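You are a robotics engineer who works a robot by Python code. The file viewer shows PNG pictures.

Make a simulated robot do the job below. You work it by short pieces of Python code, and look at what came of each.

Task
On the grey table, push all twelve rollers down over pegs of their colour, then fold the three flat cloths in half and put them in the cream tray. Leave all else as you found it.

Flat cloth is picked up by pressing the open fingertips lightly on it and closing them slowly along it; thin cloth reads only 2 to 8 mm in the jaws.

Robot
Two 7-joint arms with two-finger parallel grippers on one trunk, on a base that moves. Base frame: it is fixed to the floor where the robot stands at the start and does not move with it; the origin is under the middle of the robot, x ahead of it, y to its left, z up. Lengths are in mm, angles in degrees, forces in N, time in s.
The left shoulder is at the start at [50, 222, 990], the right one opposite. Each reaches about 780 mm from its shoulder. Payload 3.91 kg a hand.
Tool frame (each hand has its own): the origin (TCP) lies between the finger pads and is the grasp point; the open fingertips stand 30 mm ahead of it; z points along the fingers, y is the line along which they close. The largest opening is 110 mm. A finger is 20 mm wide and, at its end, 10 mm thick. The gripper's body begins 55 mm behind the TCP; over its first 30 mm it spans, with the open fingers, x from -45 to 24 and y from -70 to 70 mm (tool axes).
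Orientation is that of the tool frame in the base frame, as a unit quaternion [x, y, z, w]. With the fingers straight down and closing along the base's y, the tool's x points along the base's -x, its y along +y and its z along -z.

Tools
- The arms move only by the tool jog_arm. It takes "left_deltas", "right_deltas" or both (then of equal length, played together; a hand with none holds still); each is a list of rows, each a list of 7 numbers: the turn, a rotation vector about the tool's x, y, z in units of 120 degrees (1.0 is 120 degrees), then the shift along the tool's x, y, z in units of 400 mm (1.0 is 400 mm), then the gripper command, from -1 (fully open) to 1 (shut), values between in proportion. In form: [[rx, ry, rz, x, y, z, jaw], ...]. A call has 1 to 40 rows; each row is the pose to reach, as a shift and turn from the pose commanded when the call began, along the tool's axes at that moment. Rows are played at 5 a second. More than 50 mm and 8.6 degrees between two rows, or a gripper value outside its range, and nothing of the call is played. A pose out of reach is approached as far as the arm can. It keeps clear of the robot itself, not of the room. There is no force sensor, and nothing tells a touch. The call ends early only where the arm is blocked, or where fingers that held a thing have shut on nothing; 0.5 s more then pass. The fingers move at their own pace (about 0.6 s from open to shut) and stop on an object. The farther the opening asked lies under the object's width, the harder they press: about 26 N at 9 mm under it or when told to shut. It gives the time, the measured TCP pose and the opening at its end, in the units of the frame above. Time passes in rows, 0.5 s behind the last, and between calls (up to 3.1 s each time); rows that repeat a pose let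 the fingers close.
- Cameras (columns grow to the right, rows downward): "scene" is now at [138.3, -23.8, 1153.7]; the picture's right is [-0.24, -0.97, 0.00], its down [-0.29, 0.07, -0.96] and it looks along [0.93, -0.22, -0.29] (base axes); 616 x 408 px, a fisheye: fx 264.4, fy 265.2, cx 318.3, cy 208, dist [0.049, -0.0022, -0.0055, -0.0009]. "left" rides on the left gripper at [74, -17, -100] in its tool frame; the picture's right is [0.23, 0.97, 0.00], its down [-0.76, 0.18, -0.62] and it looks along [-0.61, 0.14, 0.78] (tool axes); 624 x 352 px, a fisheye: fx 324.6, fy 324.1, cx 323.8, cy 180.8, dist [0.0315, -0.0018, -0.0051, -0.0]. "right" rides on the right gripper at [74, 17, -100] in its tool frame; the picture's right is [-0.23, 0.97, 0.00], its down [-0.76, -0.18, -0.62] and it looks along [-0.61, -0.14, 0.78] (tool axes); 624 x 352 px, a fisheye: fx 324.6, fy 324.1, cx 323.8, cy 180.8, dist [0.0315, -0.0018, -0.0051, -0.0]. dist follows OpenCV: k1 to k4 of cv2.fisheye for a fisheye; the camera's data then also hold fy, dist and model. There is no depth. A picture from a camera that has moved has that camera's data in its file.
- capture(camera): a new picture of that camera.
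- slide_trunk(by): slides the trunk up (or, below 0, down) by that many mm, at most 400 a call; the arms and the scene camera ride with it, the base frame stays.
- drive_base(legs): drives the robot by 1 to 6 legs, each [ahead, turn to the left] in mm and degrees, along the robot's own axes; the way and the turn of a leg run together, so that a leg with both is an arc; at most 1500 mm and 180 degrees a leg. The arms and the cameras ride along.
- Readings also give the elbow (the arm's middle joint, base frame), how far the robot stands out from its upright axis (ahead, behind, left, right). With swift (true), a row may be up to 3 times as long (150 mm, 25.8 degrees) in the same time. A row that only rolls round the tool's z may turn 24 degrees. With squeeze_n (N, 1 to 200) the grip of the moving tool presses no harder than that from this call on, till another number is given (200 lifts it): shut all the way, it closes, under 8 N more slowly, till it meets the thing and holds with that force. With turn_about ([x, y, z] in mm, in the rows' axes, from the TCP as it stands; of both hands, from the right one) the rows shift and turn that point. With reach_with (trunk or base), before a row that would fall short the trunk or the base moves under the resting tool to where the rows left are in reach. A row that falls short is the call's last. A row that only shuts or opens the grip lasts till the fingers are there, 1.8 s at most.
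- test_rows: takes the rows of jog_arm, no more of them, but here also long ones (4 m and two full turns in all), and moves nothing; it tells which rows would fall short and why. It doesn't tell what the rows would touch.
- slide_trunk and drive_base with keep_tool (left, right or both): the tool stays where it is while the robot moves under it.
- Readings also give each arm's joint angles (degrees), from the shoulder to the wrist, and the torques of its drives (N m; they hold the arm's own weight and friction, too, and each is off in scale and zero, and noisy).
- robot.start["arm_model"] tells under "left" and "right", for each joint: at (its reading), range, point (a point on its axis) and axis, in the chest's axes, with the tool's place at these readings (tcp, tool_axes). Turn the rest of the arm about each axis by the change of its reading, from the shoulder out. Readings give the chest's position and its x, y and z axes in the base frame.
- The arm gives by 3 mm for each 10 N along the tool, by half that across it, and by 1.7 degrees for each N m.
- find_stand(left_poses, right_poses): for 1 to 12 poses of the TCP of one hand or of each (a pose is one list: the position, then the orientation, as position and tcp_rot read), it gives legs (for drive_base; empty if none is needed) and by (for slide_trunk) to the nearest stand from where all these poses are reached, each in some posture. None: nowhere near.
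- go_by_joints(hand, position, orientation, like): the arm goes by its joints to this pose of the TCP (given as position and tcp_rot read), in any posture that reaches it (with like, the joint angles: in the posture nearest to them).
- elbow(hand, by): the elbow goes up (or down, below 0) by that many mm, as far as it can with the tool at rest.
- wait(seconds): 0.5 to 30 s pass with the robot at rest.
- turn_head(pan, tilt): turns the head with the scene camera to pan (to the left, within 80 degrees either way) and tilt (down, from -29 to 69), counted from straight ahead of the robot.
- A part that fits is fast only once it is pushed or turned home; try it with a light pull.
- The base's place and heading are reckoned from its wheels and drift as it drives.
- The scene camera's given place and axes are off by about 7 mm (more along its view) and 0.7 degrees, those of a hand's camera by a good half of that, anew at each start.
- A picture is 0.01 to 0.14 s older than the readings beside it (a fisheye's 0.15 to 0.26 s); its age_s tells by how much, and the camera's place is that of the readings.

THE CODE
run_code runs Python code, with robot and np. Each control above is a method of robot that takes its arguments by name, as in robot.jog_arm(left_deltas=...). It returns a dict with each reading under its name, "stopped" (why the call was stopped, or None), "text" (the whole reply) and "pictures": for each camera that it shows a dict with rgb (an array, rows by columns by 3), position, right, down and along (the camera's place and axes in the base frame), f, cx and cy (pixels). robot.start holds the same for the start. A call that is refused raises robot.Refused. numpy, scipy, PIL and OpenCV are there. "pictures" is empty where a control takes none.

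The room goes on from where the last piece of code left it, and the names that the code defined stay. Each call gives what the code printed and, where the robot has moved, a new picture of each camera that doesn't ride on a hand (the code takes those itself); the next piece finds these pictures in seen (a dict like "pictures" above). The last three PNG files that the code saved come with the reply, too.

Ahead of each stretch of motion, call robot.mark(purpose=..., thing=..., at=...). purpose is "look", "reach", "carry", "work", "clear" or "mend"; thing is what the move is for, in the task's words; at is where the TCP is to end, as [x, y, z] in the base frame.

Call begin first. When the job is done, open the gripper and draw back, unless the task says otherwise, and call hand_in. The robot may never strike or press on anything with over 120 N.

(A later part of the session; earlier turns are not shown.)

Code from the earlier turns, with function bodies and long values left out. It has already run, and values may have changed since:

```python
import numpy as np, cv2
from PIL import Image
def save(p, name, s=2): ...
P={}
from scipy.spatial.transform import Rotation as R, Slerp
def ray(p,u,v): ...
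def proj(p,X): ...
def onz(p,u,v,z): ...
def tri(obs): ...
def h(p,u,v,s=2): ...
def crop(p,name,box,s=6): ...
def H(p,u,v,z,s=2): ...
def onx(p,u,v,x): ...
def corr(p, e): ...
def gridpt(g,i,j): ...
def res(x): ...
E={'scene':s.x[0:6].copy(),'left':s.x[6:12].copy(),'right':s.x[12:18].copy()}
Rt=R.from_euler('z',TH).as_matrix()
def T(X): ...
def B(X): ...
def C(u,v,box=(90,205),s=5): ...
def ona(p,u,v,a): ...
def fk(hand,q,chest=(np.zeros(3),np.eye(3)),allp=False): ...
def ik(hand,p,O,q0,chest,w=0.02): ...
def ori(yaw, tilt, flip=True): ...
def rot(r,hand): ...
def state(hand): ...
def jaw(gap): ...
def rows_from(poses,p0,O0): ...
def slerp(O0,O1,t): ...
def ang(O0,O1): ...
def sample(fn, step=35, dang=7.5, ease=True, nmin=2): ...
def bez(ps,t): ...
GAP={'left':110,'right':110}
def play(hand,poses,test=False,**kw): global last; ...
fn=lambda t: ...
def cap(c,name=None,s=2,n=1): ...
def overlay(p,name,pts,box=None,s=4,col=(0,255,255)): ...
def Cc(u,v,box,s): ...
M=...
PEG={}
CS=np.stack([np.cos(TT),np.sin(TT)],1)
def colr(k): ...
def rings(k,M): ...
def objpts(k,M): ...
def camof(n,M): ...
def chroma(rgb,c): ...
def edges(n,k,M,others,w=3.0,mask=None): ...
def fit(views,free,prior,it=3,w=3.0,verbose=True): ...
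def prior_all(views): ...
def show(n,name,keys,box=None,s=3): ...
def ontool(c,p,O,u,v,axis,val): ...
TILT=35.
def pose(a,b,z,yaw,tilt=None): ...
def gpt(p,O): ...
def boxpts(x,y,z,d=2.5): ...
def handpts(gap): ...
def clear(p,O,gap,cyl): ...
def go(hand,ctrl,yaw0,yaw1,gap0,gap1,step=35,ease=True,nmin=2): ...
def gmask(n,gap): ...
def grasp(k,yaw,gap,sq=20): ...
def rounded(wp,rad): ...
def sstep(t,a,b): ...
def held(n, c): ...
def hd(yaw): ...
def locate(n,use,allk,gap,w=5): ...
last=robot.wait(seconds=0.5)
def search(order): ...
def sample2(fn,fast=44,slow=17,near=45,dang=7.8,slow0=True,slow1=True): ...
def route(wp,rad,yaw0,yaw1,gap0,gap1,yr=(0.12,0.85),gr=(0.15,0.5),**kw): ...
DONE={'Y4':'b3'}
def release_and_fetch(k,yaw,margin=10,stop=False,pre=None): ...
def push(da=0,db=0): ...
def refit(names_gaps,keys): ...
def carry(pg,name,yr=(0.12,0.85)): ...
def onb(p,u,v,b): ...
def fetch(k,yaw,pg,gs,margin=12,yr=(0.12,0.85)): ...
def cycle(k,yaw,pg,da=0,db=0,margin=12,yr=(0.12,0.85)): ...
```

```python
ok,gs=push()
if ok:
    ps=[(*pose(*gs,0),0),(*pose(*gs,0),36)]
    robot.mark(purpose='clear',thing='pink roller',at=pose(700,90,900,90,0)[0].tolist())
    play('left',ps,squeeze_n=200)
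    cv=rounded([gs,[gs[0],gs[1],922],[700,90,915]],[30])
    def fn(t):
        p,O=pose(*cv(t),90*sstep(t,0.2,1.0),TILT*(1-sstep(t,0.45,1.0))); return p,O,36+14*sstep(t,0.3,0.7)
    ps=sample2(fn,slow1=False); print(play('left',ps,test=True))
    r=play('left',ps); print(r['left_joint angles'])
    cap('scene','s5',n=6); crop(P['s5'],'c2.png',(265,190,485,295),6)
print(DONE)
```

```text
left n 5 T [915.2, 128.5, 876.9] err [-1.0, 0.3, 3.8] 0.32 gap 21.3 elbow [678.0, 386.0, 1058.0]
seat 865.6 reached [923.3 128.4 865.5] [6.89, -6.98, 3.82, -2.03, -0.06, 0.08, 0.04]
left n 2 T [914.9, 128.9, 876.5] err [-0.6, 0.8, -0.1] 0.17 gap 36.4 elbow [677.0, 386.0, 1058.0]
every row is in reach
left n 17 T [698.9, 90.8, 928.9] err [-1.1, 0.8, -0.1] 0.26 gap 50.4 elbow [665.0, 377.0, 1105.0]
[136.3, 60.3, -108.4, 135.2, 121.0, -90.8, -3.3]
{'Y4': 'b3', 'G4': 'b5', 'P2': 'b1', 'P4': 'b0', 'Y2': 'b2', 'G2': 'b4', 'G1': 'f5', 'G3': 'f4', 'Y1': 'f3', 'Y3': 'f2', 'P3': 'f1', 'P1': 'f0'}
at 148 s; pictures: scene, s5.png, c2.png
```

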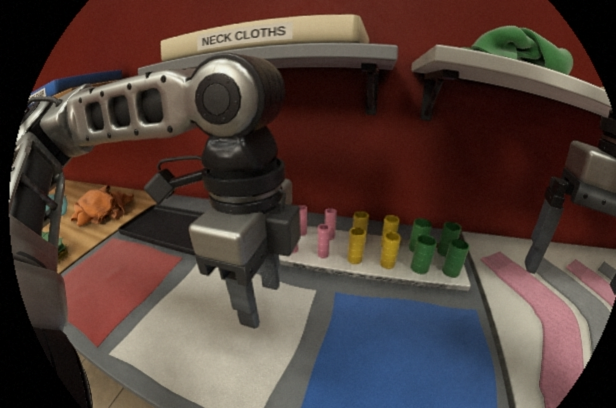

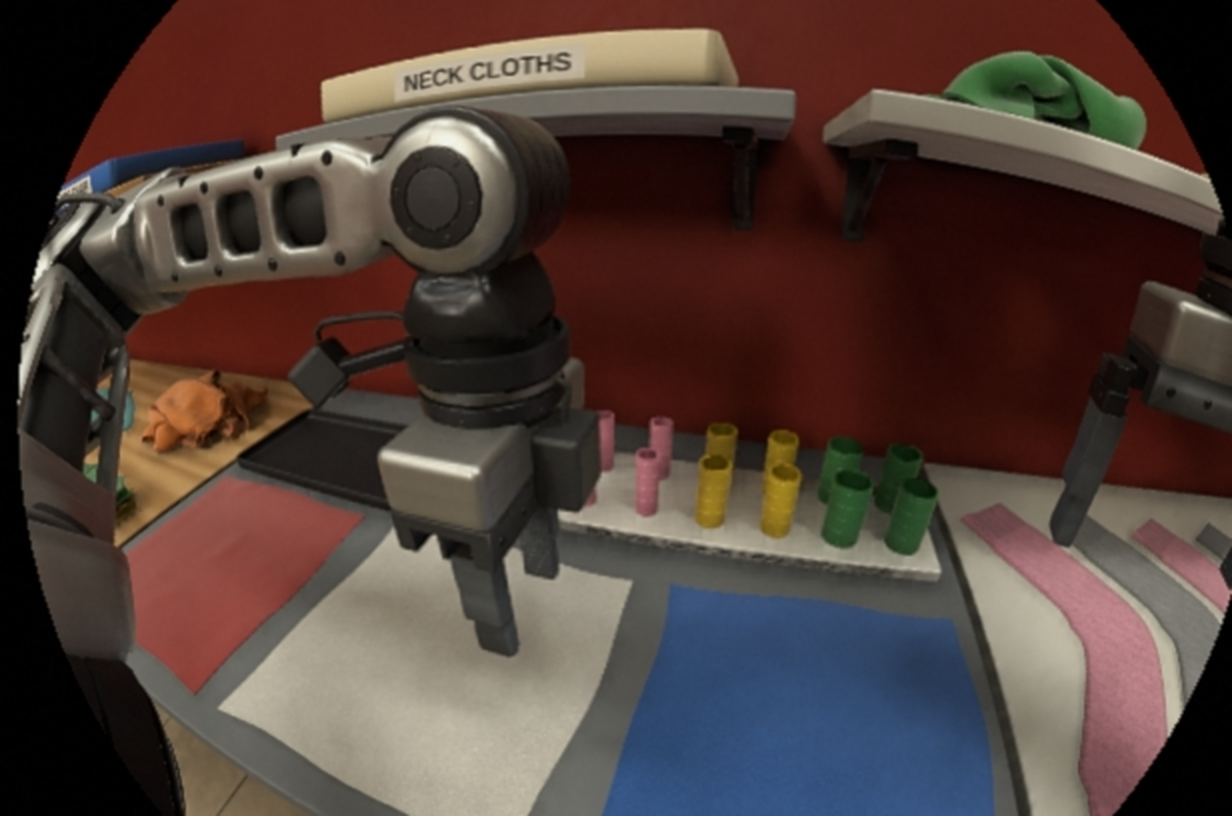

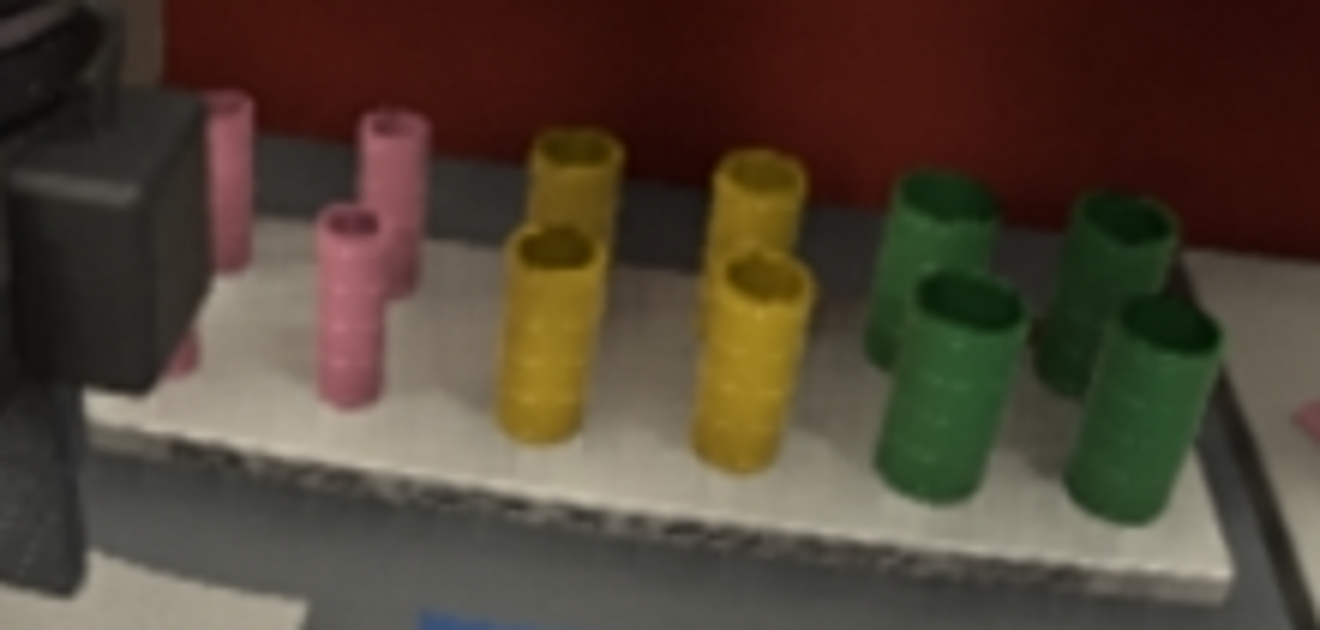

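```python
def seated_overlay(n,name,box,s=6):
    p=camof(n,M); im=Image.fromarray(p['rgb']).crop(box); im=np.array(im.resize((im.width*s,im.height*s),Image.BICUBIC))
    for k in PEG:
        for z in (M['zb'],M['zb']+63):
            X=np.c_[np.array([M[k+'a'],M[k+'b']])+M['rr'+PEG[k]]*CS,np.full(48,z)]@Rt.T
            uv=(proj(p,X)-box[:2]+.5)*s-.5; cv2.polylines(im,[np.round(uv*16).astype(np.int32)],True,(0,255,255),1,cv2.LINE_AA,4)
    Image.fromarray(im).save(name)
seated_overlay('s5','c2.png',(265,190,485,295))
print(T(last['chest position']),last['robot x, y, heading'])
def cori(pitch,yaw=0):
    # fingers close along the table's depth; camera on the left; pitch leans the fingers toward the wall
    return Rt@R.from_euler('z',yaw,degrees=True).as_matrix()@R.from_euler('y',-pitch,degrees=True).as_matrix()@ori(90,0)
def tip(a,b,z,pitch=0,yaw=0):
    O=cori(pitch,yaw); return B([a,b,z])-O[:,2]*30,O
def study(ab,hdg,zc,cloth_b):
    ch=(B([ab[0],ab[1],zc]),R.from_euler('z',hdg-6.1,degrees=True).as_matrix())
    for hand,sg,q0 in (('left',1,[90,35,-100,80,100,-60,-40.]),('right',-1,[90,35,-100,80,-80,60,-30.])):
        for nm,t in [('c%d'%b,(718,b+sg*105,802,0)) for b in cloth_b]+[('far',(1070,190+sg*105,1320,55)),('near',(950,190+sg*105,1195,35))]:
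            q,e=ik(hand,*tip(*t),np.array(q0),ch); _,_,ps=fk(hand,q,ch,True)
            print(hand,nm,np.round(q).tolist(),round(e,1),'elbow(robot)',np.round(ch[1].T@(ps[3]-ch[0])).tolist(),'reach',round(np.linalg.norm(ps[5]-ps[1])))
for hdg in (5,12):
    print(hdg); study((377,-32),hdg,1240,[-98,188])
```

```text
[377.28 -32.39 990.9 ] [372.7, -72.0, -22.1]
5
left c-98 [74.0, 12.0, -115.0, 96.0, 70.0, -65.0, -3.0] 0.0 elbow(robot) [331.0, 267.0, -88.0] reach 423
left c188 [78.0, 59.0, -119.0, 104.0, 72.0, -54.0, -42.0] 0.0 elbow(robot) [215.0, 467.0, -45.0] reach 392
left far [116.0, 34.0, -97.0, 57.0, 86.0, -56.0, -69.0] 0.0 elbow(robot) [282.0, 372.0, 112.0] reach 534
left near [113.0, 51.0, -97.0, 88.0, 85.0, -71.0, -56.0] 0.0 elbow(robot) [237.0, 442.0, 76.0] reach 449
right c-98 [74.0, 49.0, -117.0, 114.0, -119.0, 60.0, -9.0] 0.0 elbow(robot) [249.0, -434.0, -67.0] reach 351
right c188 [74.0, -6.0, -115.0, 78.0, -102.0, 64.0, 5.0] 0.0 elbow(robot) [330.0, -173.0, -89.0] reach 481
right far [114.0, -21.0, -91.0, 18.0, -113.0, 68.0, -43.0] 6.6 elbow(robot) [298.0, -97.0, 109.0] reach 585
right near [116.0, -5.0, -103.0, 62.0, -93.0, 78.0, -17.0] 0.0 elbow(robot) [316.0, -175.0, 127.0] reach 522
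12
left c-98 [75.0, 4.0, -116.0, 89.0, 73.0, -64.0, -9.0] 0.0 elbow(robot) [335.0, 224.0, -87.0] reach 445
left c188 [79.0, 48.0, -118.0, 98.0, 75.0, -55.0, -45.0] 0.0 elbow(robot) [256.0, 432.0, -50.0] reach 414
left far [114.0, 20.0, -96.0, 43.0, 92.0, -54.0, -76.0] 0.0 elbow(robot) [313.0, 307.0, 113.0] reach 559
left near [112.0, 39.0, -98.0, 80.0, 88.0, -68.0, -60.0] 0.0 elbow(robot) [276.0, 396.0, 86.0] reach 475
right c-98 [72.0, 58.0, -117.0, 119.0, -123.0, 60.0, -5.0] 0.0 elbow(robot) [210.0, -466.0, -63.0] reach 331
right c188 [74.0, 2.0, -115.0, 85.0, -105.0, 64.0, 11.0] 0.0 elbow(robot) [335.0, -215.0, -89.0] reach 460
right far [120.0, -7.0, -109.0, 38.0, -100.0, 69.0, -31.0] 0.0 elbow(robot) [308.0, -169.0, 141.0] reach 567
right near [117.0, 5.0, -104.0, 72.0, -95.0, 80.0, -11.0] 0.0 elbow(robot) [317.0, -228.0, 133.0] reach 497
at 148 s; pictures: c2.png
```

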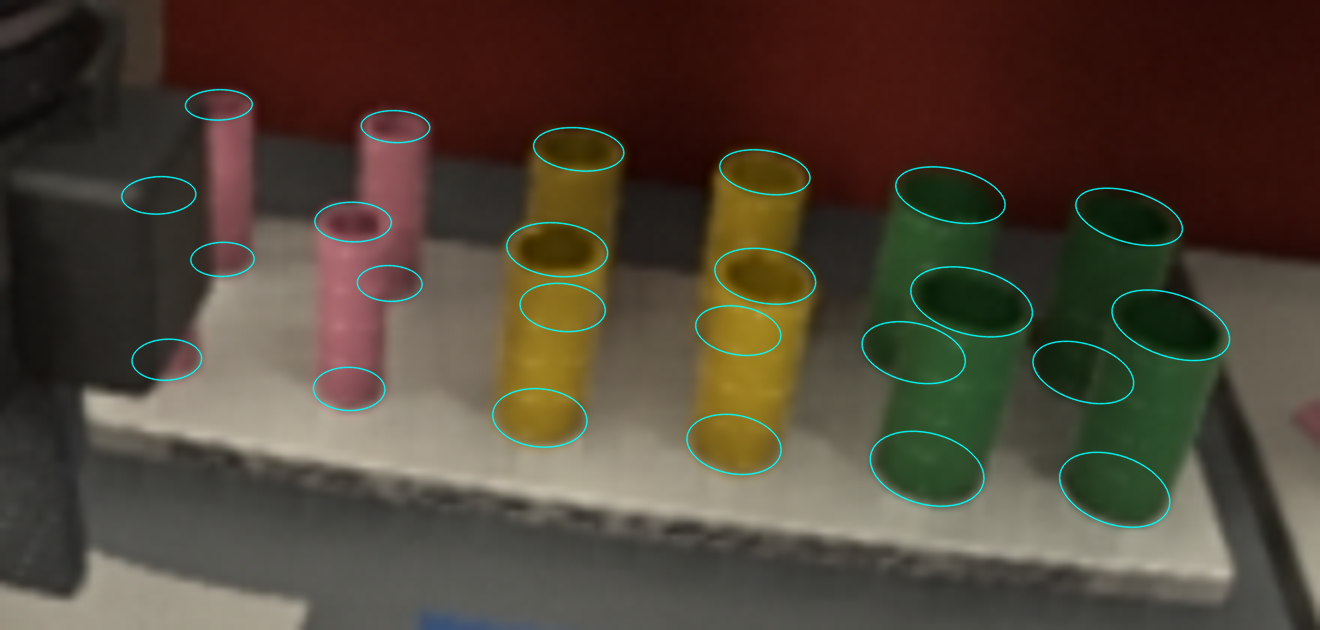

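```python
robot.mark(purpose='reach',thing='flat cloths',at=last['left_position'])
r=robot.slide_trunk(by=245,keep_tool='both'); print(r['stopped'],r['chest position'],r['left_position'],r['right_position'])
r=robot.drive_base(legs=[[0,28]],keep_tool='both'); print(r['stopped'])
r=robot.turn_head(pan=-2,tilt=47); last=r; print(r['text'])
CMD={h_:state(h_) for h_ in ('left','right')}
```

```text
None [371.8, -72.3, 1233.9] [705.3, 15.8, 928.4] [686.0, -324.4, 1005.4]
None
clock: 157.8
left_position: [704.3, 16.6, 929.2]
left_tcp_rot: [0.744, 0.668, 0.001, 0.001]
left_finger_gap: 50.4
left_joint angles: [96.0, 19.6, -119.6, 113.0, 84.1, -62.5, -9.2]
left_joint torques: [13.33, -1.74, 5.01, -0.19, -0.13, 0.04, 0.02]
left_elbow: [670.0, 270.0, 1254.0]
right_position: [686.2, -324.4, 1006.3]
right_tcp_rot: [0.187, 0.982, 0.001, -0.001]
right_finger_gap: 110.0
right_joint angles: [118.3, 80.1, -129.5, 138.3, -95.5, 78.7, -94.9]
right_joint torques: [4.32, -2.59, 3.4, 0.14, 0.15, 0.05, -0.11]
right_elbow: [543.0, -569.0, 1254.0]
trunk travel left (down, up): [-476.0, 6.0]
robot x, y, heading: [373.1, -72.5, 6.7]
stands out: [400.0, 290.0, 370.0, 580.0]
chest position: [371.4, -72.1, 1234.1]
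chest axes: [[0.9936, 0.1132, 0.0], [-0.1132, 0.9936, 0.0], [0.0, 0.0, 1.0]]
head pan, tilt: [-1.9, 46.9]
at 158 s; pictures: scene
```

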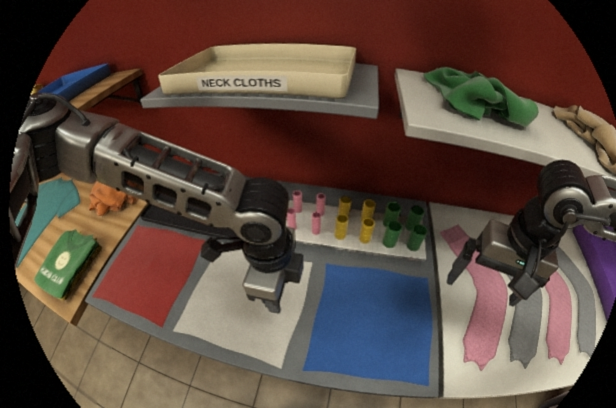

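```python
cap('scene','s6',n=6); cap('left','l20',n=2); c6=camof('s6',M)
crop(P['s6'],'c1.png',(130,25,400,130),5)
def ortho(p,name,z,ar,br,s=1.5,grid=50,gain=1.0):
    aa=np.arange(ar[1],ar[0],-1/s); bb=np.arange(br[1],br[0],-1/s); A,Bq=np.meshgrid(aa,bb,indexing='ij')
    uv=proj(p,np.c_[A.ravel(),Bq.ravel(),np.full(A.size,z)]@Rt.T).reshape(*A.shape,2).astype(np.float32)
    im=cv2.remap(p['rgb'],uv[...,0],uv[...,1],cv2.INTER_CUBIC); im=(255*(im/255.)**gain).astype(np.uint8); o=im.copy()
    if grid:
        for a in range(int(np.ceil(ar[0]/grid))*grid,ar[1],grid):
            y=int((ar[1]-a)*s); cv2.line(o,(0,y),(o.shape[1],y),(0,255,255),1); cv2.putText(im,str(a),(2,y-2),0,.4,(0,255,255)); cv2.putText(o,str(a),(2,y-2),0,.4,(0,255,255))
        for b in range(int(np.ceil(br[0]/grid))*grid,br[1],grid):
            x=int((br[1]-b)*s); cv2.line(o,(x,0),(x,o.shape[0]),(0,255,255),1); cv2.putText(im,str(b),(x+2,12),0,.4,(0,255,255)); cv2.putText(o,str(b),(x+2,12),0,.4,(0,255,255))
    if name: Image.fromarray(cv2.addWeighted(im,.7,o,.3,0)).save(name)
    return im
ortho(c6,'c2.png',804,(530,1060),(-280,660));
```

```text
at 158 s; pictures: l20.png, c1.png, c2.png
```

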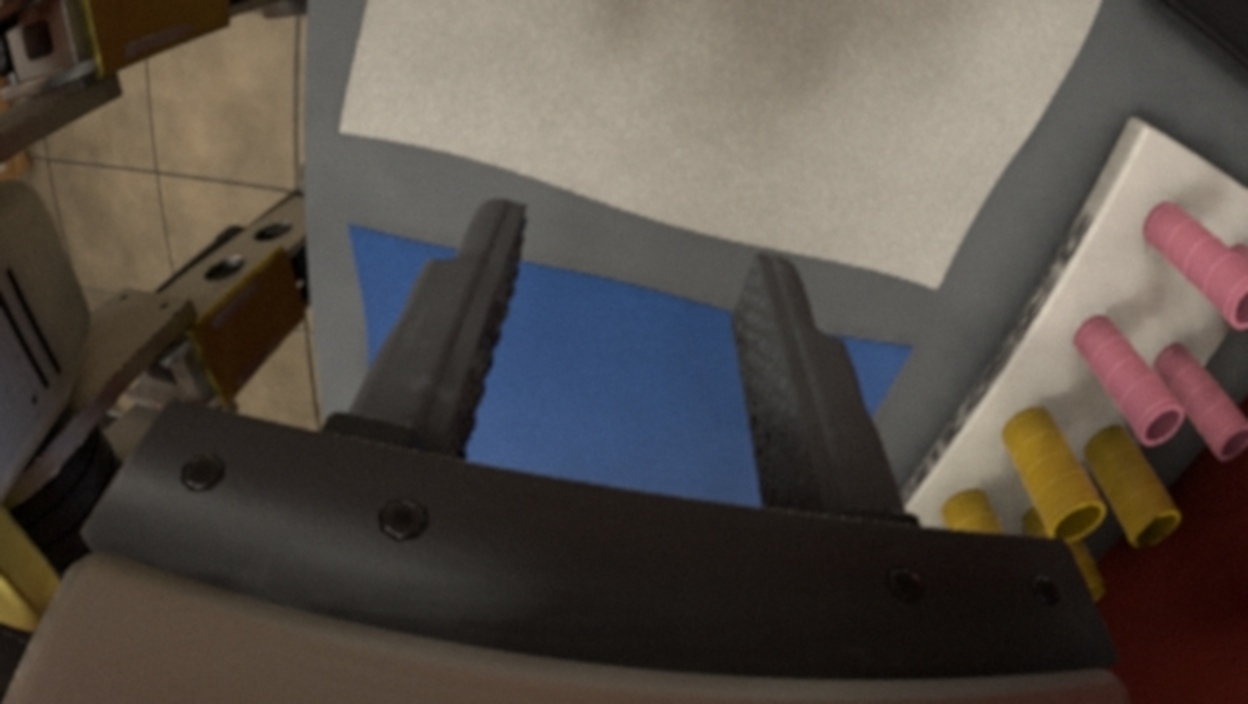

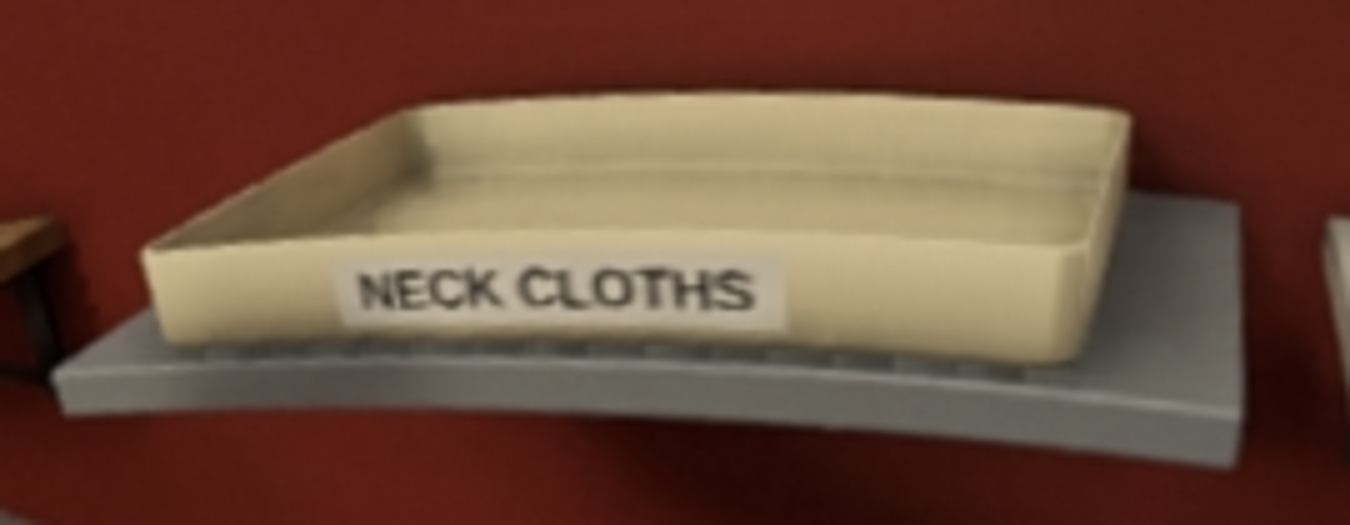

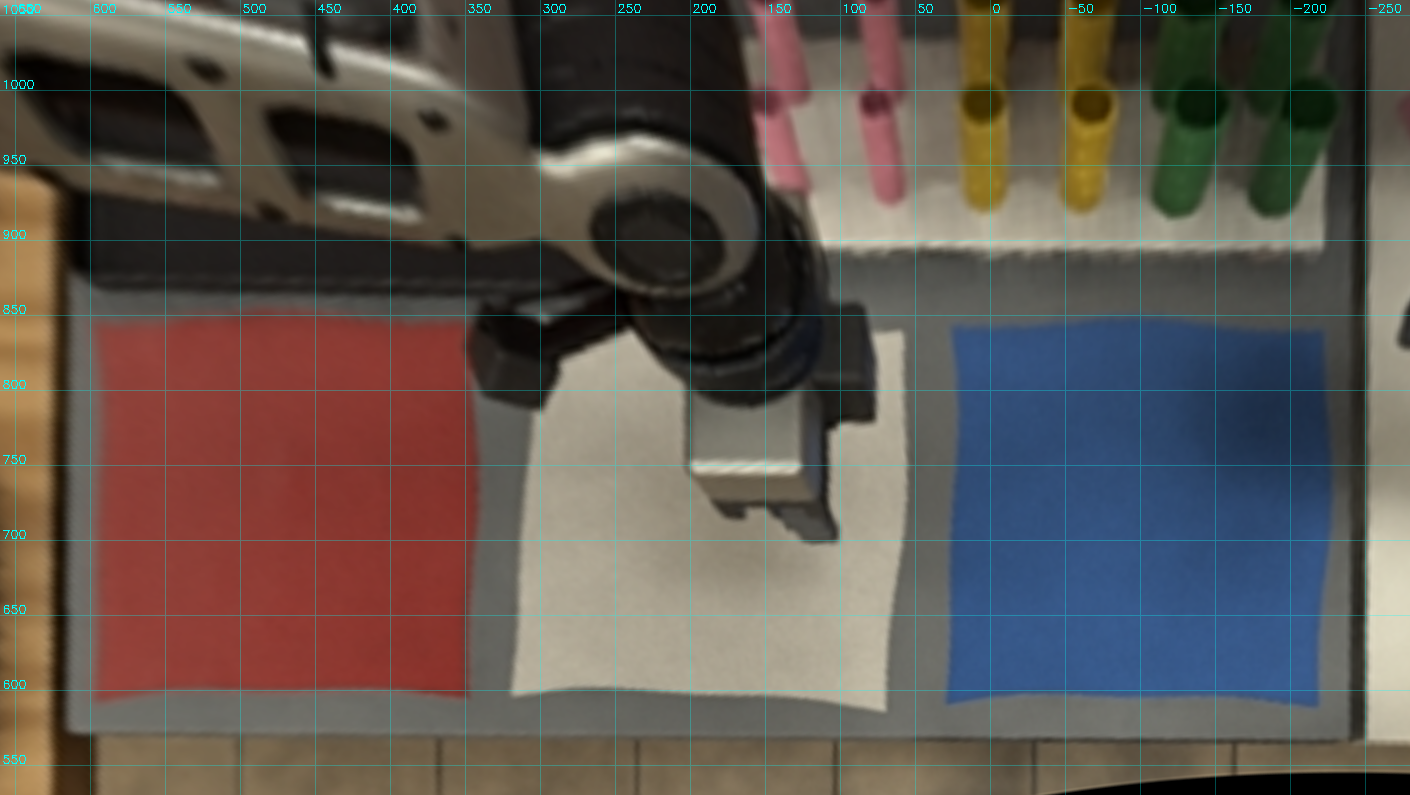

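```python
np.set_printoptions(precision=1,suppress=True)
K=lambda u,v:Cc(u,v,(130,25),5)
c5=camof('s4',M)
for nm,a,b in [('shelfFR',K(1243,410),(794,88)),('shelfFL',K(55,372),(276,134)),('trayFL',K(143,250),(321,80)),('label TR',K(783,256),(582,45)),('label BL',K(343,322),(394,96))]:
    X,e=tri([(c6,*a),h(c5,*b)]); print(nm,T(X),e)
for zz in (1221,):
    print([T(onz(c6,*K(*uv),zz)) for uv in [(150,250),(600,230),(1075,245),(1130,115),(750,92),(410,108)]])
print('shelf',[T(onz(c6,*K(*uv),1182)) for uv in [(1243,410),(1240,205),(1070,362),(600,340),(175,345)]])
print('floor back',[T(onz(c6,*K(*uv),1186)) for uv in [(750,172),(440,180),(1090,187)]])
ortho(c6,'c1.png',1221,(850,1150),(-60,440),s=2.5);
cl=camof('l20',M)
print('blue from hand cam',[T(H(cl,u,v,804)) for u,v in [(349,226),(911,347)]],'white',[T(H(cl,u,v,804)) for u,v in [(340,132),(938,289)]])
print(T(tri([h(cl,349,226),(c6,*proj(c6,B([590,30,804])))])[0]))
```

```text
shelfFR [ 876.8  -33.  1181.3] [1.2, 1.2]
shelfFL [ 875.8  400.9 1182.2] [1.2, 1.2]
trayFL [ 890.   351.2 1222.4] [1.3, 1.3]
label TR [ 889.1  108.2 1212.5] [1.7, 1.7]
label BL [ 883.2  264.1 1192.3] [1.1, 1.1]
[array([ 894.8,  350.5, 1221. ]), array([ 887.3,  164.2, 1221. ]), array([ 892.4,   19.5, 1221. ]), array([1088.1,   14.8, 1221. ]), array([1099.8,  182.2, 1221. ]), array([1098. ,  353.8, 1221. ])]
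shelf [array([ 875.2,  -34.1, 1182. ]), array([1106.7,  -35.6, 1182. ]), array([ 896.7,   19. , 1182. ]), array([ 891.6,  170.9, 1182. ]), array([ 895.7,  352. , 1182. ])]
floor back [array([1089.9,  180.9, 1186. ]), array([1088.1,  337.5, 1186. ]), array([1094.5,   29.9, 1186. ])]
blue from hand cam [array([591.5,  32.2, 804. ]), array([841.3,  28. , 804. ])] white [array([587.5,  72.6, 804. ]), array([838.8,  59.9, 804. ])]
[590.4  30.3 801. ]
at 158 s; pictures: c1.png
```

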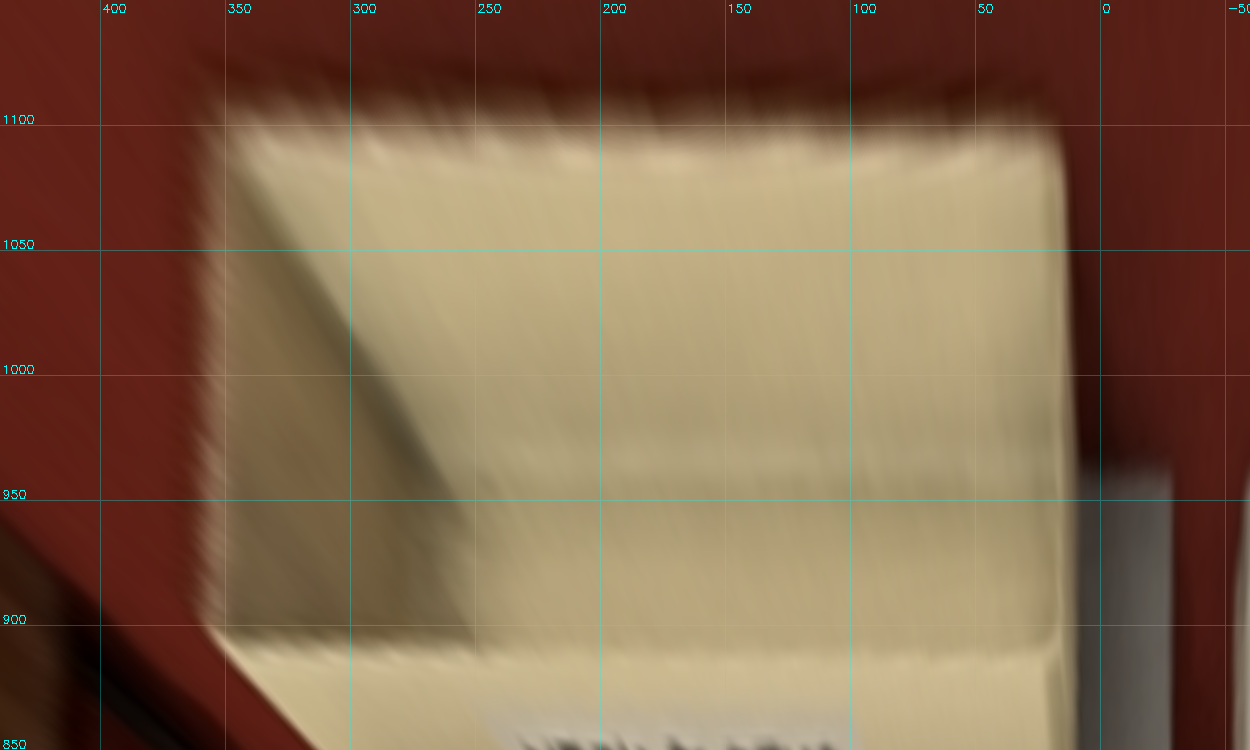

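```python
def tipof(p,O): return T(p+O[:,2]*30)
def play2(pl,pr,test=False,**kw):
    global last
    rows={h_+'_deltas':rows_from(ps,*CMD[h_]) for h_,ps in (('left',pl),('right',pr))}
    if test: return robot.test_rows(**rows)['text']
    r=robot.jog_arm(**rows,**kw); last=r
    if r['stopped']: print('STOPPED',r['stopped'])
    for h_,ps in (('left',pl),('right',pr)):
        p,O=state(h_); CMD[h_]=(p,O) if r['stopped'] else (np.array(ps[-1][0],float),ps[-1][1]); GAP[h_]=ps[-1][2]
        print(h_,'n',len(ps),'tip',np.round(tipof(p,O),1).tolist(),'err',np.round(T(p-ps[-1][0]),1).tolist(),round(ang(O,ps[-1][1]),2),'gap',r[h_+'_finger_gap'],'tq',r[h_+'_joint torques'][:4])
    return r
def sample_pair(fl,fr,fast=42,slow0=None,slow1=None,near=45,dang=7.5,endw=0.6):
    ts=np.linspace(0,1,301); cs=[]
    for fn in (fl,fr):
        ps=[fn(t) for t in ts]; d=np.array([np.linalg.norm(ps[i+1][0]-ps[i][0]) for i in range(300)]); s_=d.cumsum(); st=np.full(300,float(fast))
        if slow0: st=np.minimum(st,slow0+(fast-slow0)*np.clip((s_-near*0.5)/near,0,1))
        if slow1: st=np.minimum(st,slow1+(fast-slow1)*np.clip((s_[-1]-s_-near*0.3)/near,0,1))
        cs.append(np.maximum(d/st,[ang(ps[i][1],ps[i+1][1])/dang for i in range(300)]))
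    c=np.r_[0,np.maximum(np.maximum(*cs),1e-7).cumsum()]
    n=max(2,int(np.ceil(c[-1]+1-endw))); w=np.ones(n); w[-1]=endw
    u=[float(np.interp(x,c,ts)) for x in w.cumsum()/w.sum()*c[-1]]
    return [fl(t) for t in u],[fr(t) for t in u]
def mover(hand,wp,rad,O1,gap1,rr=(0,0.8)):
    p0,O0=CMD[hand]; g0=GAP[hand]; cv=rounded([tipof(p0,O0)]+wp,rad)
    def fn(t):
        O=slerp(O0,O1,sstep(t,*rr)); return B(cv(t))-O[:,2]*30,O,g0+(gap1-g0)*sstep(t,0.1,0.6)
    return fn
GAP['right']=110; GAP['left']=50
PIN={'left':np.array([718,3.]),'right':np.array([717.5,-207.])}
zc=802.5
pl,pr=sample_pair(*[mover(h_,[[*PIN[h_],850],[*PIN[h_],zc]],[35],cori(0),50) for h_ in ('left','right')],slow1=8)
print(play2(pl,pr,test=True))
robot.mark(purpose='reach',thing='blue cloth',at=pl[-1][0].tolist())
r=play2(pl,pr,squeeze_n=200)
cap('left','l21'); cap('right','r21');
```

```text
every row is in reach
left n 14 tip [719.0, 2.7, 802.6] err [1.0, -0.3, 0.1] 0.06 gap 49.3 tq [13.17, -2.9, 4.85, 0.5]
right n 14 tip [717.5, -207.0, 802.7] err [-0.1, 0.2, 0.2] 0.37 gap 51.0 tq [6.11, 1.69, 2.82, 2.33]
at 163 s; pictures: scene, l21.png, r21.png
```

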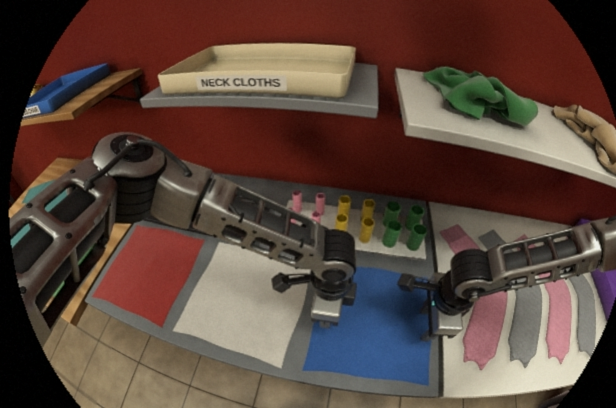

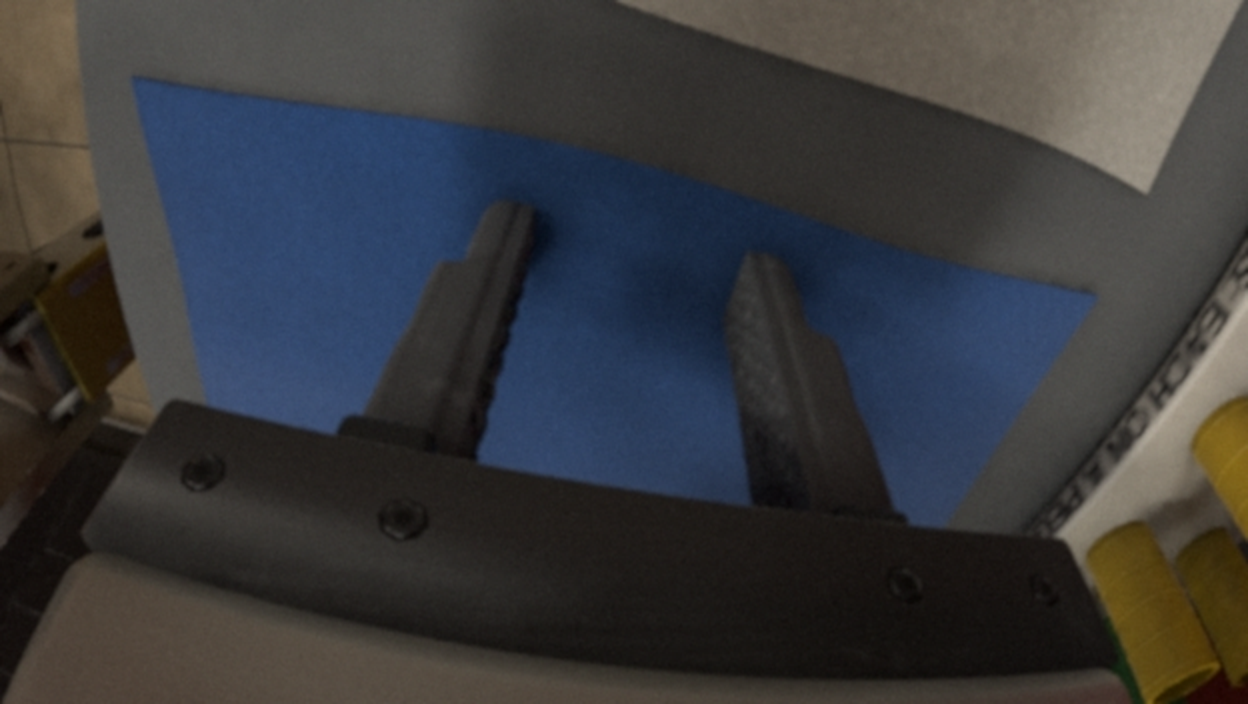

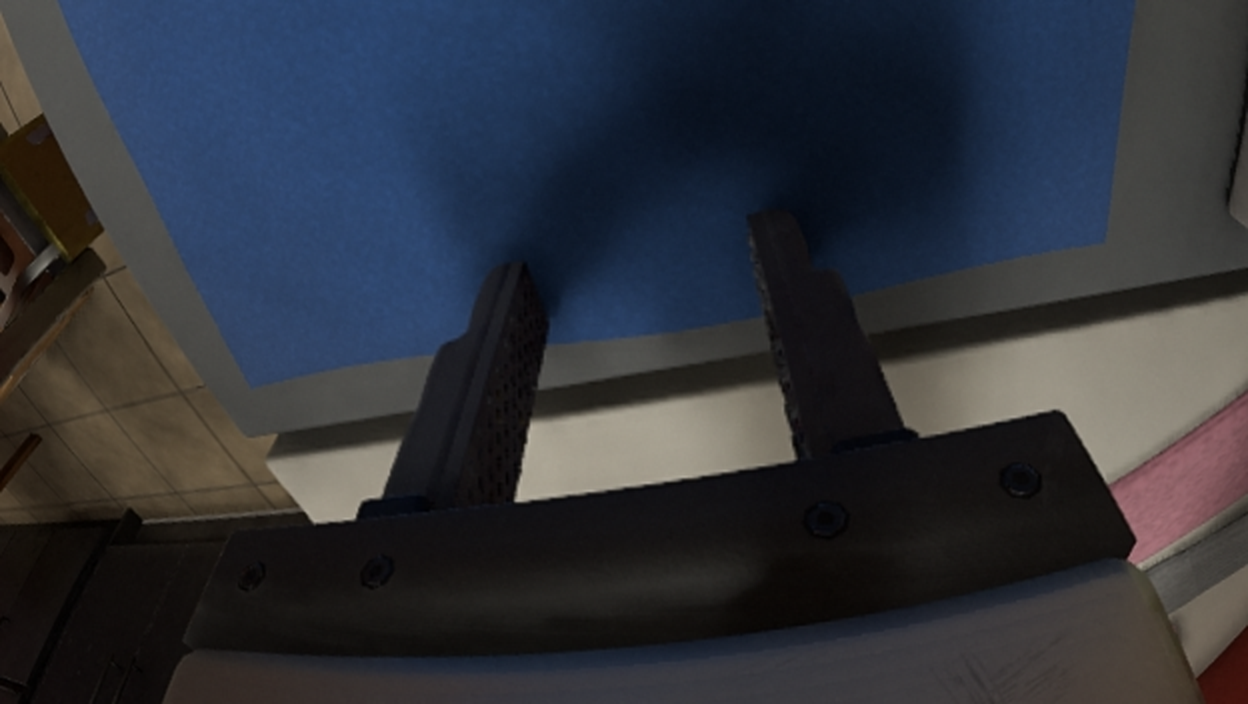

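```python
def both(z,gap,pitch=0,d=(0,0)): return [(*tip(PIN[h_][0]+d[0],PIN[h_][1]+d[1],z,pitch),gap) for h_ in ('left','right')]
l,r_=both(800,50)
r=play2([l],[r_])
```

```text
left n 1 tip [719.1, 2.6, 802.0] err [1.0, -0.4, 2.0] 0.17 gap 49.3 tq [12.29, -3.56, 4.08, 0.49]
right n 1 tip [716.9, -206.8, 801.6] err [-0.6, 0.3, 1.6] 0.31 gap 48.7 tq [5.65, 1.36, 2.34, 1.58]
at 163 s; pictures: scene
```

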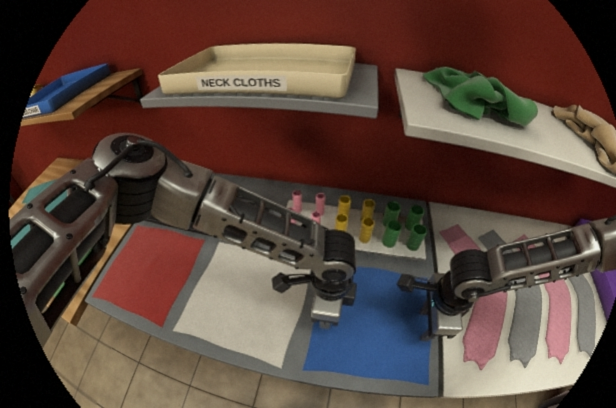

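```python
def close_slow(z):
    seq=[both(z,g) for g in (44,38,32,26,20,14,0,0)]
    return play2([s_[0] for s_ in seq],[s_[1] for s_ in seq])
robot.mark(purpose='work',thing='blue cloth',at=l[0].tolist())
r=close_slow(800); print(r['clock'])
cap('left','l22'); cap('right','r22'); p=cap('scene',n=2); crop(p,'c1.png',(270,230,490,400),5)
```

```text
left n 8 tip [719.3, 2.1, 801.9] err [1.3, -1.0, 1.9] 0.15 gap 2.5 tq [11.85, -2.2, 3.77, 0.39]
right n 8 tip [717.0, -206.7, 801.6] err [-0.6, 0.3, 1.6] 0.25 gap 2.5 tq [5.43, 1.74, 2.68, 1.62]
166.8
at 167 s; pictures: scene, l22.png, r22.png, c1.png
```

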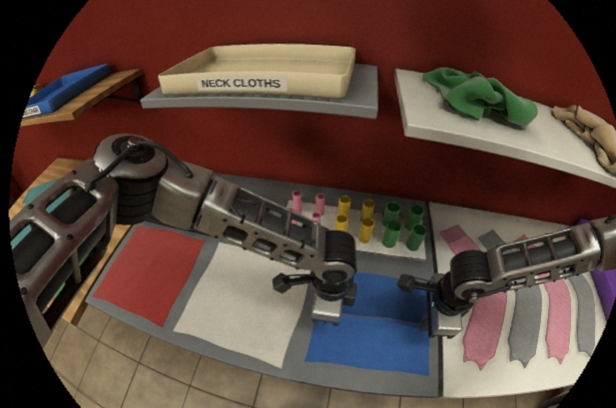

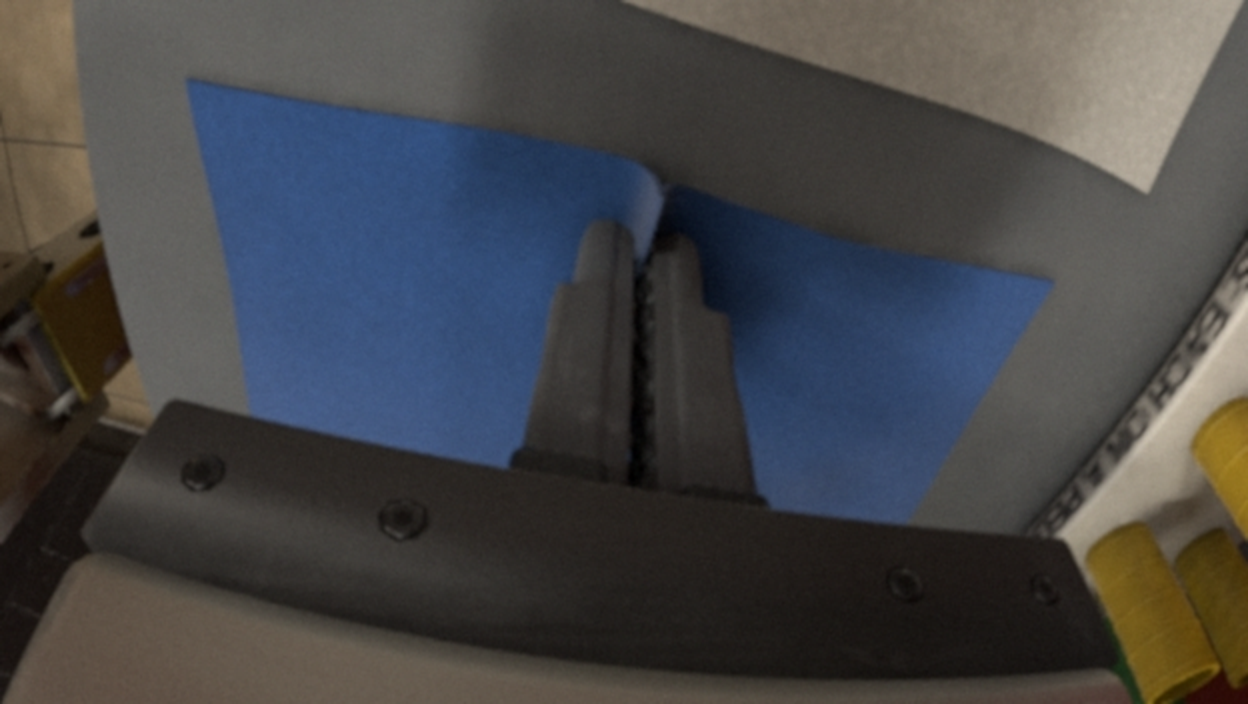

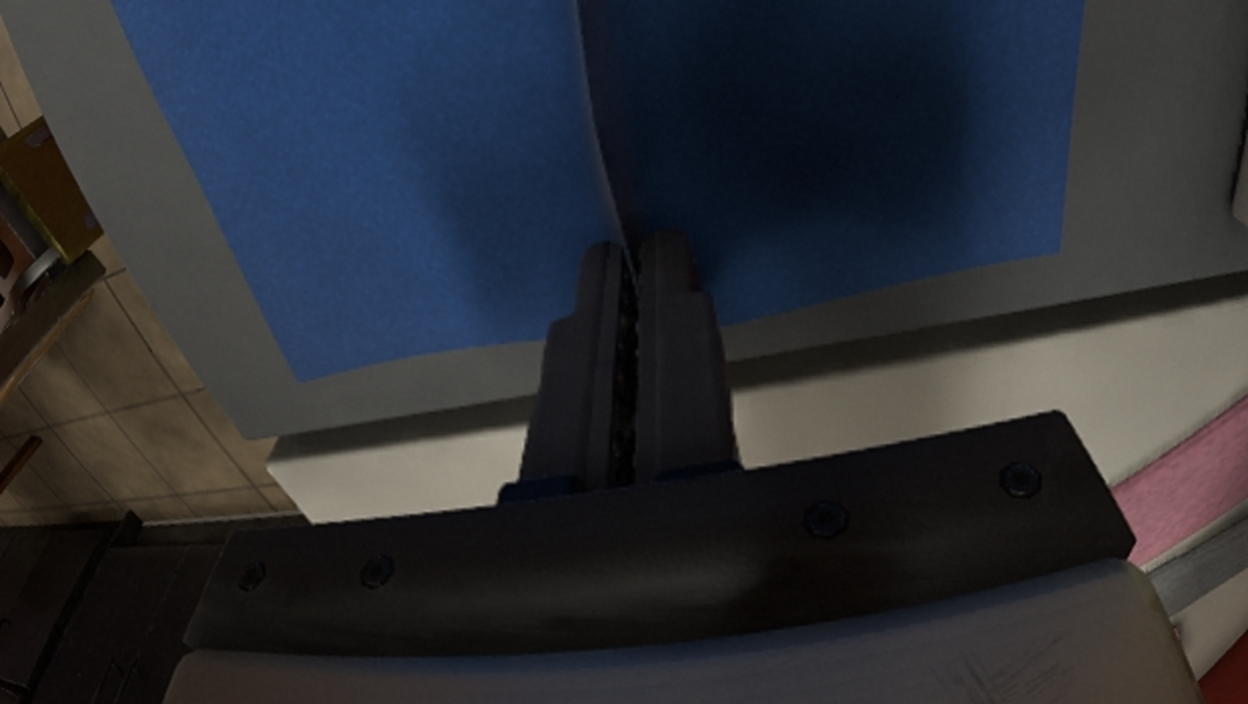

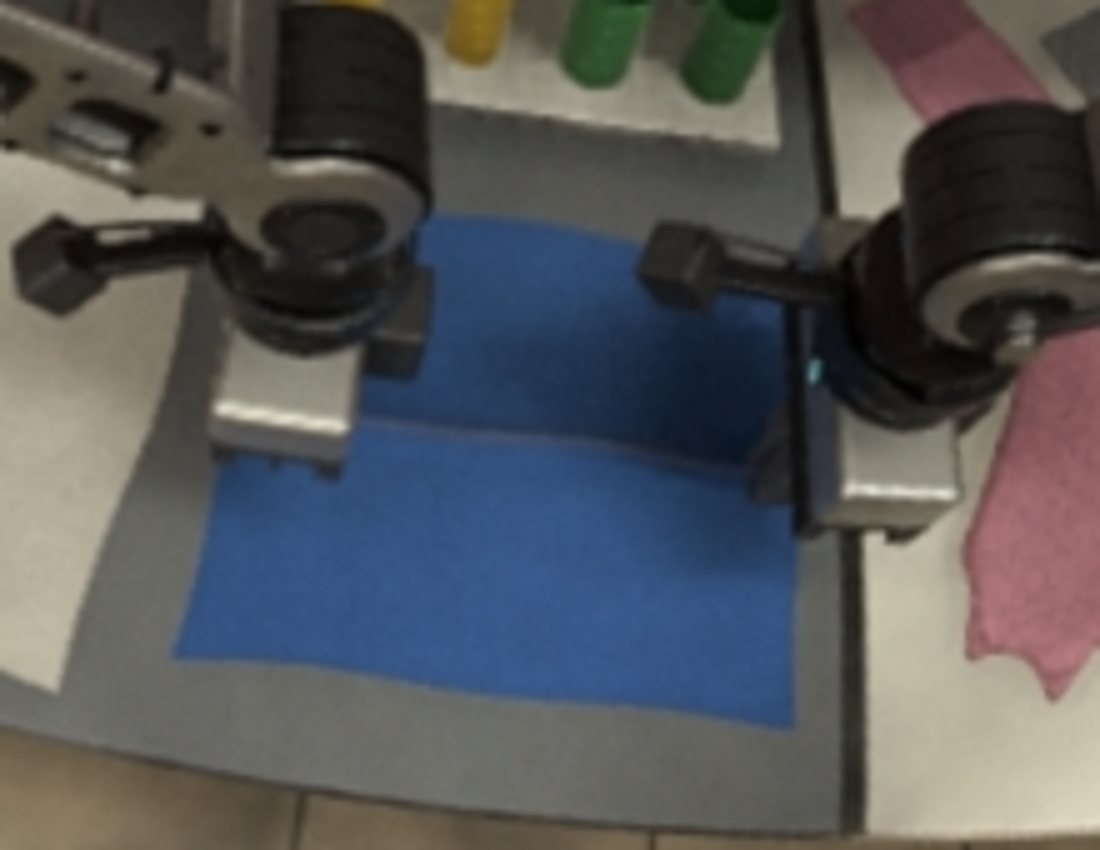

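```python
for i in range(6): M['right'+str(i)]=float(E['right'][i])
for n,uvs in (('l21',[(132,76),(1097,294)]),('l22',[(188,79),(1053,281)]),('r21',[(252,388),(1107,241)]),('r22',[(299,382),(1060,252)])):
    print(n,[T(H(camof(n,M),u,v,801.5)) for u,v in uvs])
def pairfn(cv,pitchf,half,yawf=lambda t:0,gapf=lambda t:0,skew=lambda t:0):
    def mk(sg):
        def fn(t):
            c=cv(t); s_=skew(t); return (*tip(c[0]-sg*half*np.sin(s_),c[1]+sg*half*np.cos(s_),c[2],pitchf(t),yawf(t)),gapf(t))
        return fn
    return mk(1),mk(-1)
c0=np.array([717.75,-102,800.])
cv=rounded([c0,[717.75,-102,960],[745,120,1300],[850,185,1365],[1035,185,1350]],[60,120,70])
fl,fr=pairfn(cv,lambda t:52*sstep(t,0.35,0.95),105)
pl,pr=sample_pair(fl,fr,fast=40,slow0=14,slow1=14,near=70)
print(len(pl),play2(pl,pr,test=True))
chn=(np.array(last['chest position']),np.array(last['chest axes']).T)
for hand,ps in (('left',pl),('right',pr)):
    q=np.array(last[hand+'_joint angles'])
    for i in range(0,len(ps),3):
        q,e=ik(hand,ps[i][0],ps[i][1],q,chn); _,_,js=fk(hand,q,chn,True)
        print(hand,np.round(tipof(*ps[i][:2])).tolist(),np.round(q).tolist(),'el',np.round(T(js[3])).tolist(),'wr',np.round(T(js[5])).tolist())
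print('head',T(c6['position']))
```

```text
l21 [array([590.3,  31.8, 801.5]), array([844.3,  27.8, 801.5])]
l22 [array([608.7,  31.2, 801.5]), array([827. ,  26.9, 801.5])]
r21 [array([ 586.7, -219.1,  801.5]), array([ 839.7, -223.1,  801.5])]
r22 [array([ 606.4, -219.5,  801.5]), array([ 823.2, -223.3,  801.5])]
27 every row is in reach
left [718.0, 3.0, 814.0] [82.0, 0.0, -121.0, 91.0, 80.0, -59.0, -7.0] el [667.0, 244.0, 1184.0] wr [718.0, 3.0, 1034.0]
left [718.0, 3.0, 863.0] [88.0, 2.0, -117.0, 96.0, 84.0, -63.0, -7.0] el [668.0, 255.0, 1215.0] wr [718.0, 3.0, 1083.0]
left [719.0, 15.0, 969.0] [99.0, 8.0, -108.0, 105.0, 95.0, -72.0, -9.0] el [659.0, 283.0, 1277.0] wr [719.0, 15.0, 1189.0]
left [727.0, 75.0, 1070.0] [109.0, 21.0, -100.0, 109.0, 106.0, -82.0, -18.0] el [621.0, 341.0, 1325.0] wr [727.0, 75.0, 1290.0]
left [735.0, 139.0, 1169.0] [119.0, 33.0, -94.0, 108.0, 112.0, -92.0, -27.0] el [569.0, 387.0, 1359.0] wr [715.0, 139.0, 1388.0]
left [750.0, 206.0, 1268.0] [128.0, 44.0, -88.0, 107.0, 109.0, -96.0, -37.0] el [511.0, 422.0, 1375.0] wr [675.0, 206.0, 1475.0]
left [820.0, 270.0, 1344.0] [130.0, 47.0, -87.0, 95.0, 97.0, -88.0, -52.0] el [494.0, 432.0, 1374.0] wr [684.0, 270.0, 1517.0]
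left [938.0, 290.0, 1358.0] [123.0, 39.0, -89.0, 78.0, 87.0, -71.0, -60.0] el [540.0, 408.0, 1367.0] wr [769.0, 290.0, 1498.0]
left [1013.0, 290.0, 1352.0] [118.0, 27.0, -89.0, 56.0, 87.0, -65.0, -70.0] el [589.0, 361.0, 1363.0] wr [840.0, 290.0, 1487.0]
right [718.0, -207.0, 814.0] [80.0, 59.0, -124.0, 122.0, -121.0, 58.0, -4.0] el [685.0, -445.0, 1194.0] wr [718.0, -207.0, 1034.0]
right [718.0, -207.0, 863.0] [86.0, 64.0, -122.0, 129.0, -115.0, 64.0, -6.0] el [673.0, -460.0, 1215.0] wr [718.0, -207.0, 1083.0]
right [719.0, -195.0, 969.0] [100.0, 67.0, -113.0, 137.0, -97.0, 78.0, -8.0] el [660.0, -471.0, 1251.0] wr [719.0, -195.0, 1189.0]
right [727.0, -135.0, 1070.0] [112.0, 54.0, -101.0, 131.0, -76.0, 86.0, -2.0] el [698.0, -422.0, 1303.0] wr [727.0, -135.0, 1290.0]
right [735.0, -71.0, 1169.0] [122.0, 38.0, -93.0, 119.0, -65.0, 93.0, 3.0] el [714.0, -358.0, 1365.0] wr [715.0, -71.0, 1388.0]
right [750.0, -4.0, 1268.0] [133.0, 23.0, -89.0, 104.0, -67.0, 98.0, 4.0] el [695.0, -289.0, 1429.0] wr [675.0, -4.0, 1474.0]
right [820.0, 60.0, 1344.0] [139.0, 9.0, -93.0, 84.0, -81.0, 97.0, -5.0] el [671.0, -223.0, 1458.0] wr [684.0, 60.0, 1517.0]
right [938.0, 80.0, 1358.0] [134.0, 4.0, -102.0, 68.0, -95.0, 85.0, -16.0] el [686.0, -190.0, 1439.0] wr [769.0, 80.0, 1498.0]
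right [1013.0, 80.0, 1352.0] [127.0, -1.0, -105.0, 51.0, -98.0, 78.0, -27.0] el [702.0, -162.0, 1411.0] wr [840.0, 80.0, 1487.0]
head [ 506.9   -9.6 1339.8]
at 167 s; pictures: scene
```

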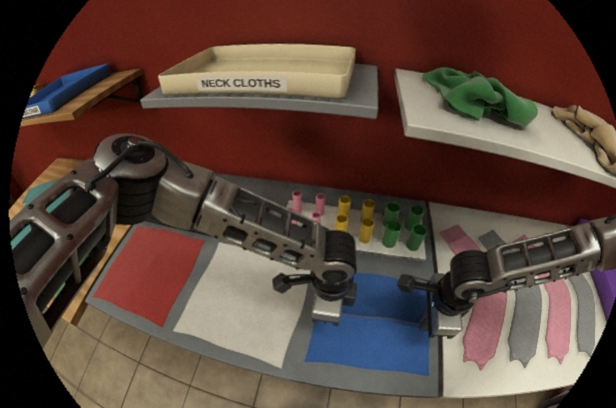

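```python
def lift_path(c0,half):
    db=185-c0[1]
    cv=rounded([c0,[c0[0],c0[1],960],[745,c0[1]+0.77*db,1300],[850,185,1365],[990,185,1362],[1060,185,1330]],[60,120,70,40])
    fl,fr=pairfn(cv,lambda t:55*sstep(t,0.35,0.95),half)
    return sample_pair(fl,fr,fast=40,slow0=14,slow1=12,near=70)
pl,pr=lift_path(c0,105)
print(len(pl),play2(pl,pr,test=True))
robot.mark(purpose='carry',thing='blue cloth',at=pl[-1][0].tolist())
r=play2(pl,pr)
cap('left','l23'); cap('right','r23'); p=cap('scene',n=2); crop(p,'c1.png',(120,0,420,140),4)
```

```text
28 every row is in reach
left n 28 tip [1061.4, 289.4, 1328.9] err [1.5, -0.5, -1.1] 0.36 gap 2.5 tq [18.77, -1.1, 4.03, -0.78]
right n 28 tip [1059.2, 80.0, 1330.7] err [-0.8, -0.0, 0.8] 0.26 gap 2.5 tq [11.35, 2.96, 1.74, -5.22]
at 174 s; pictures: scene, l23.png, r23.png, c1.png
```

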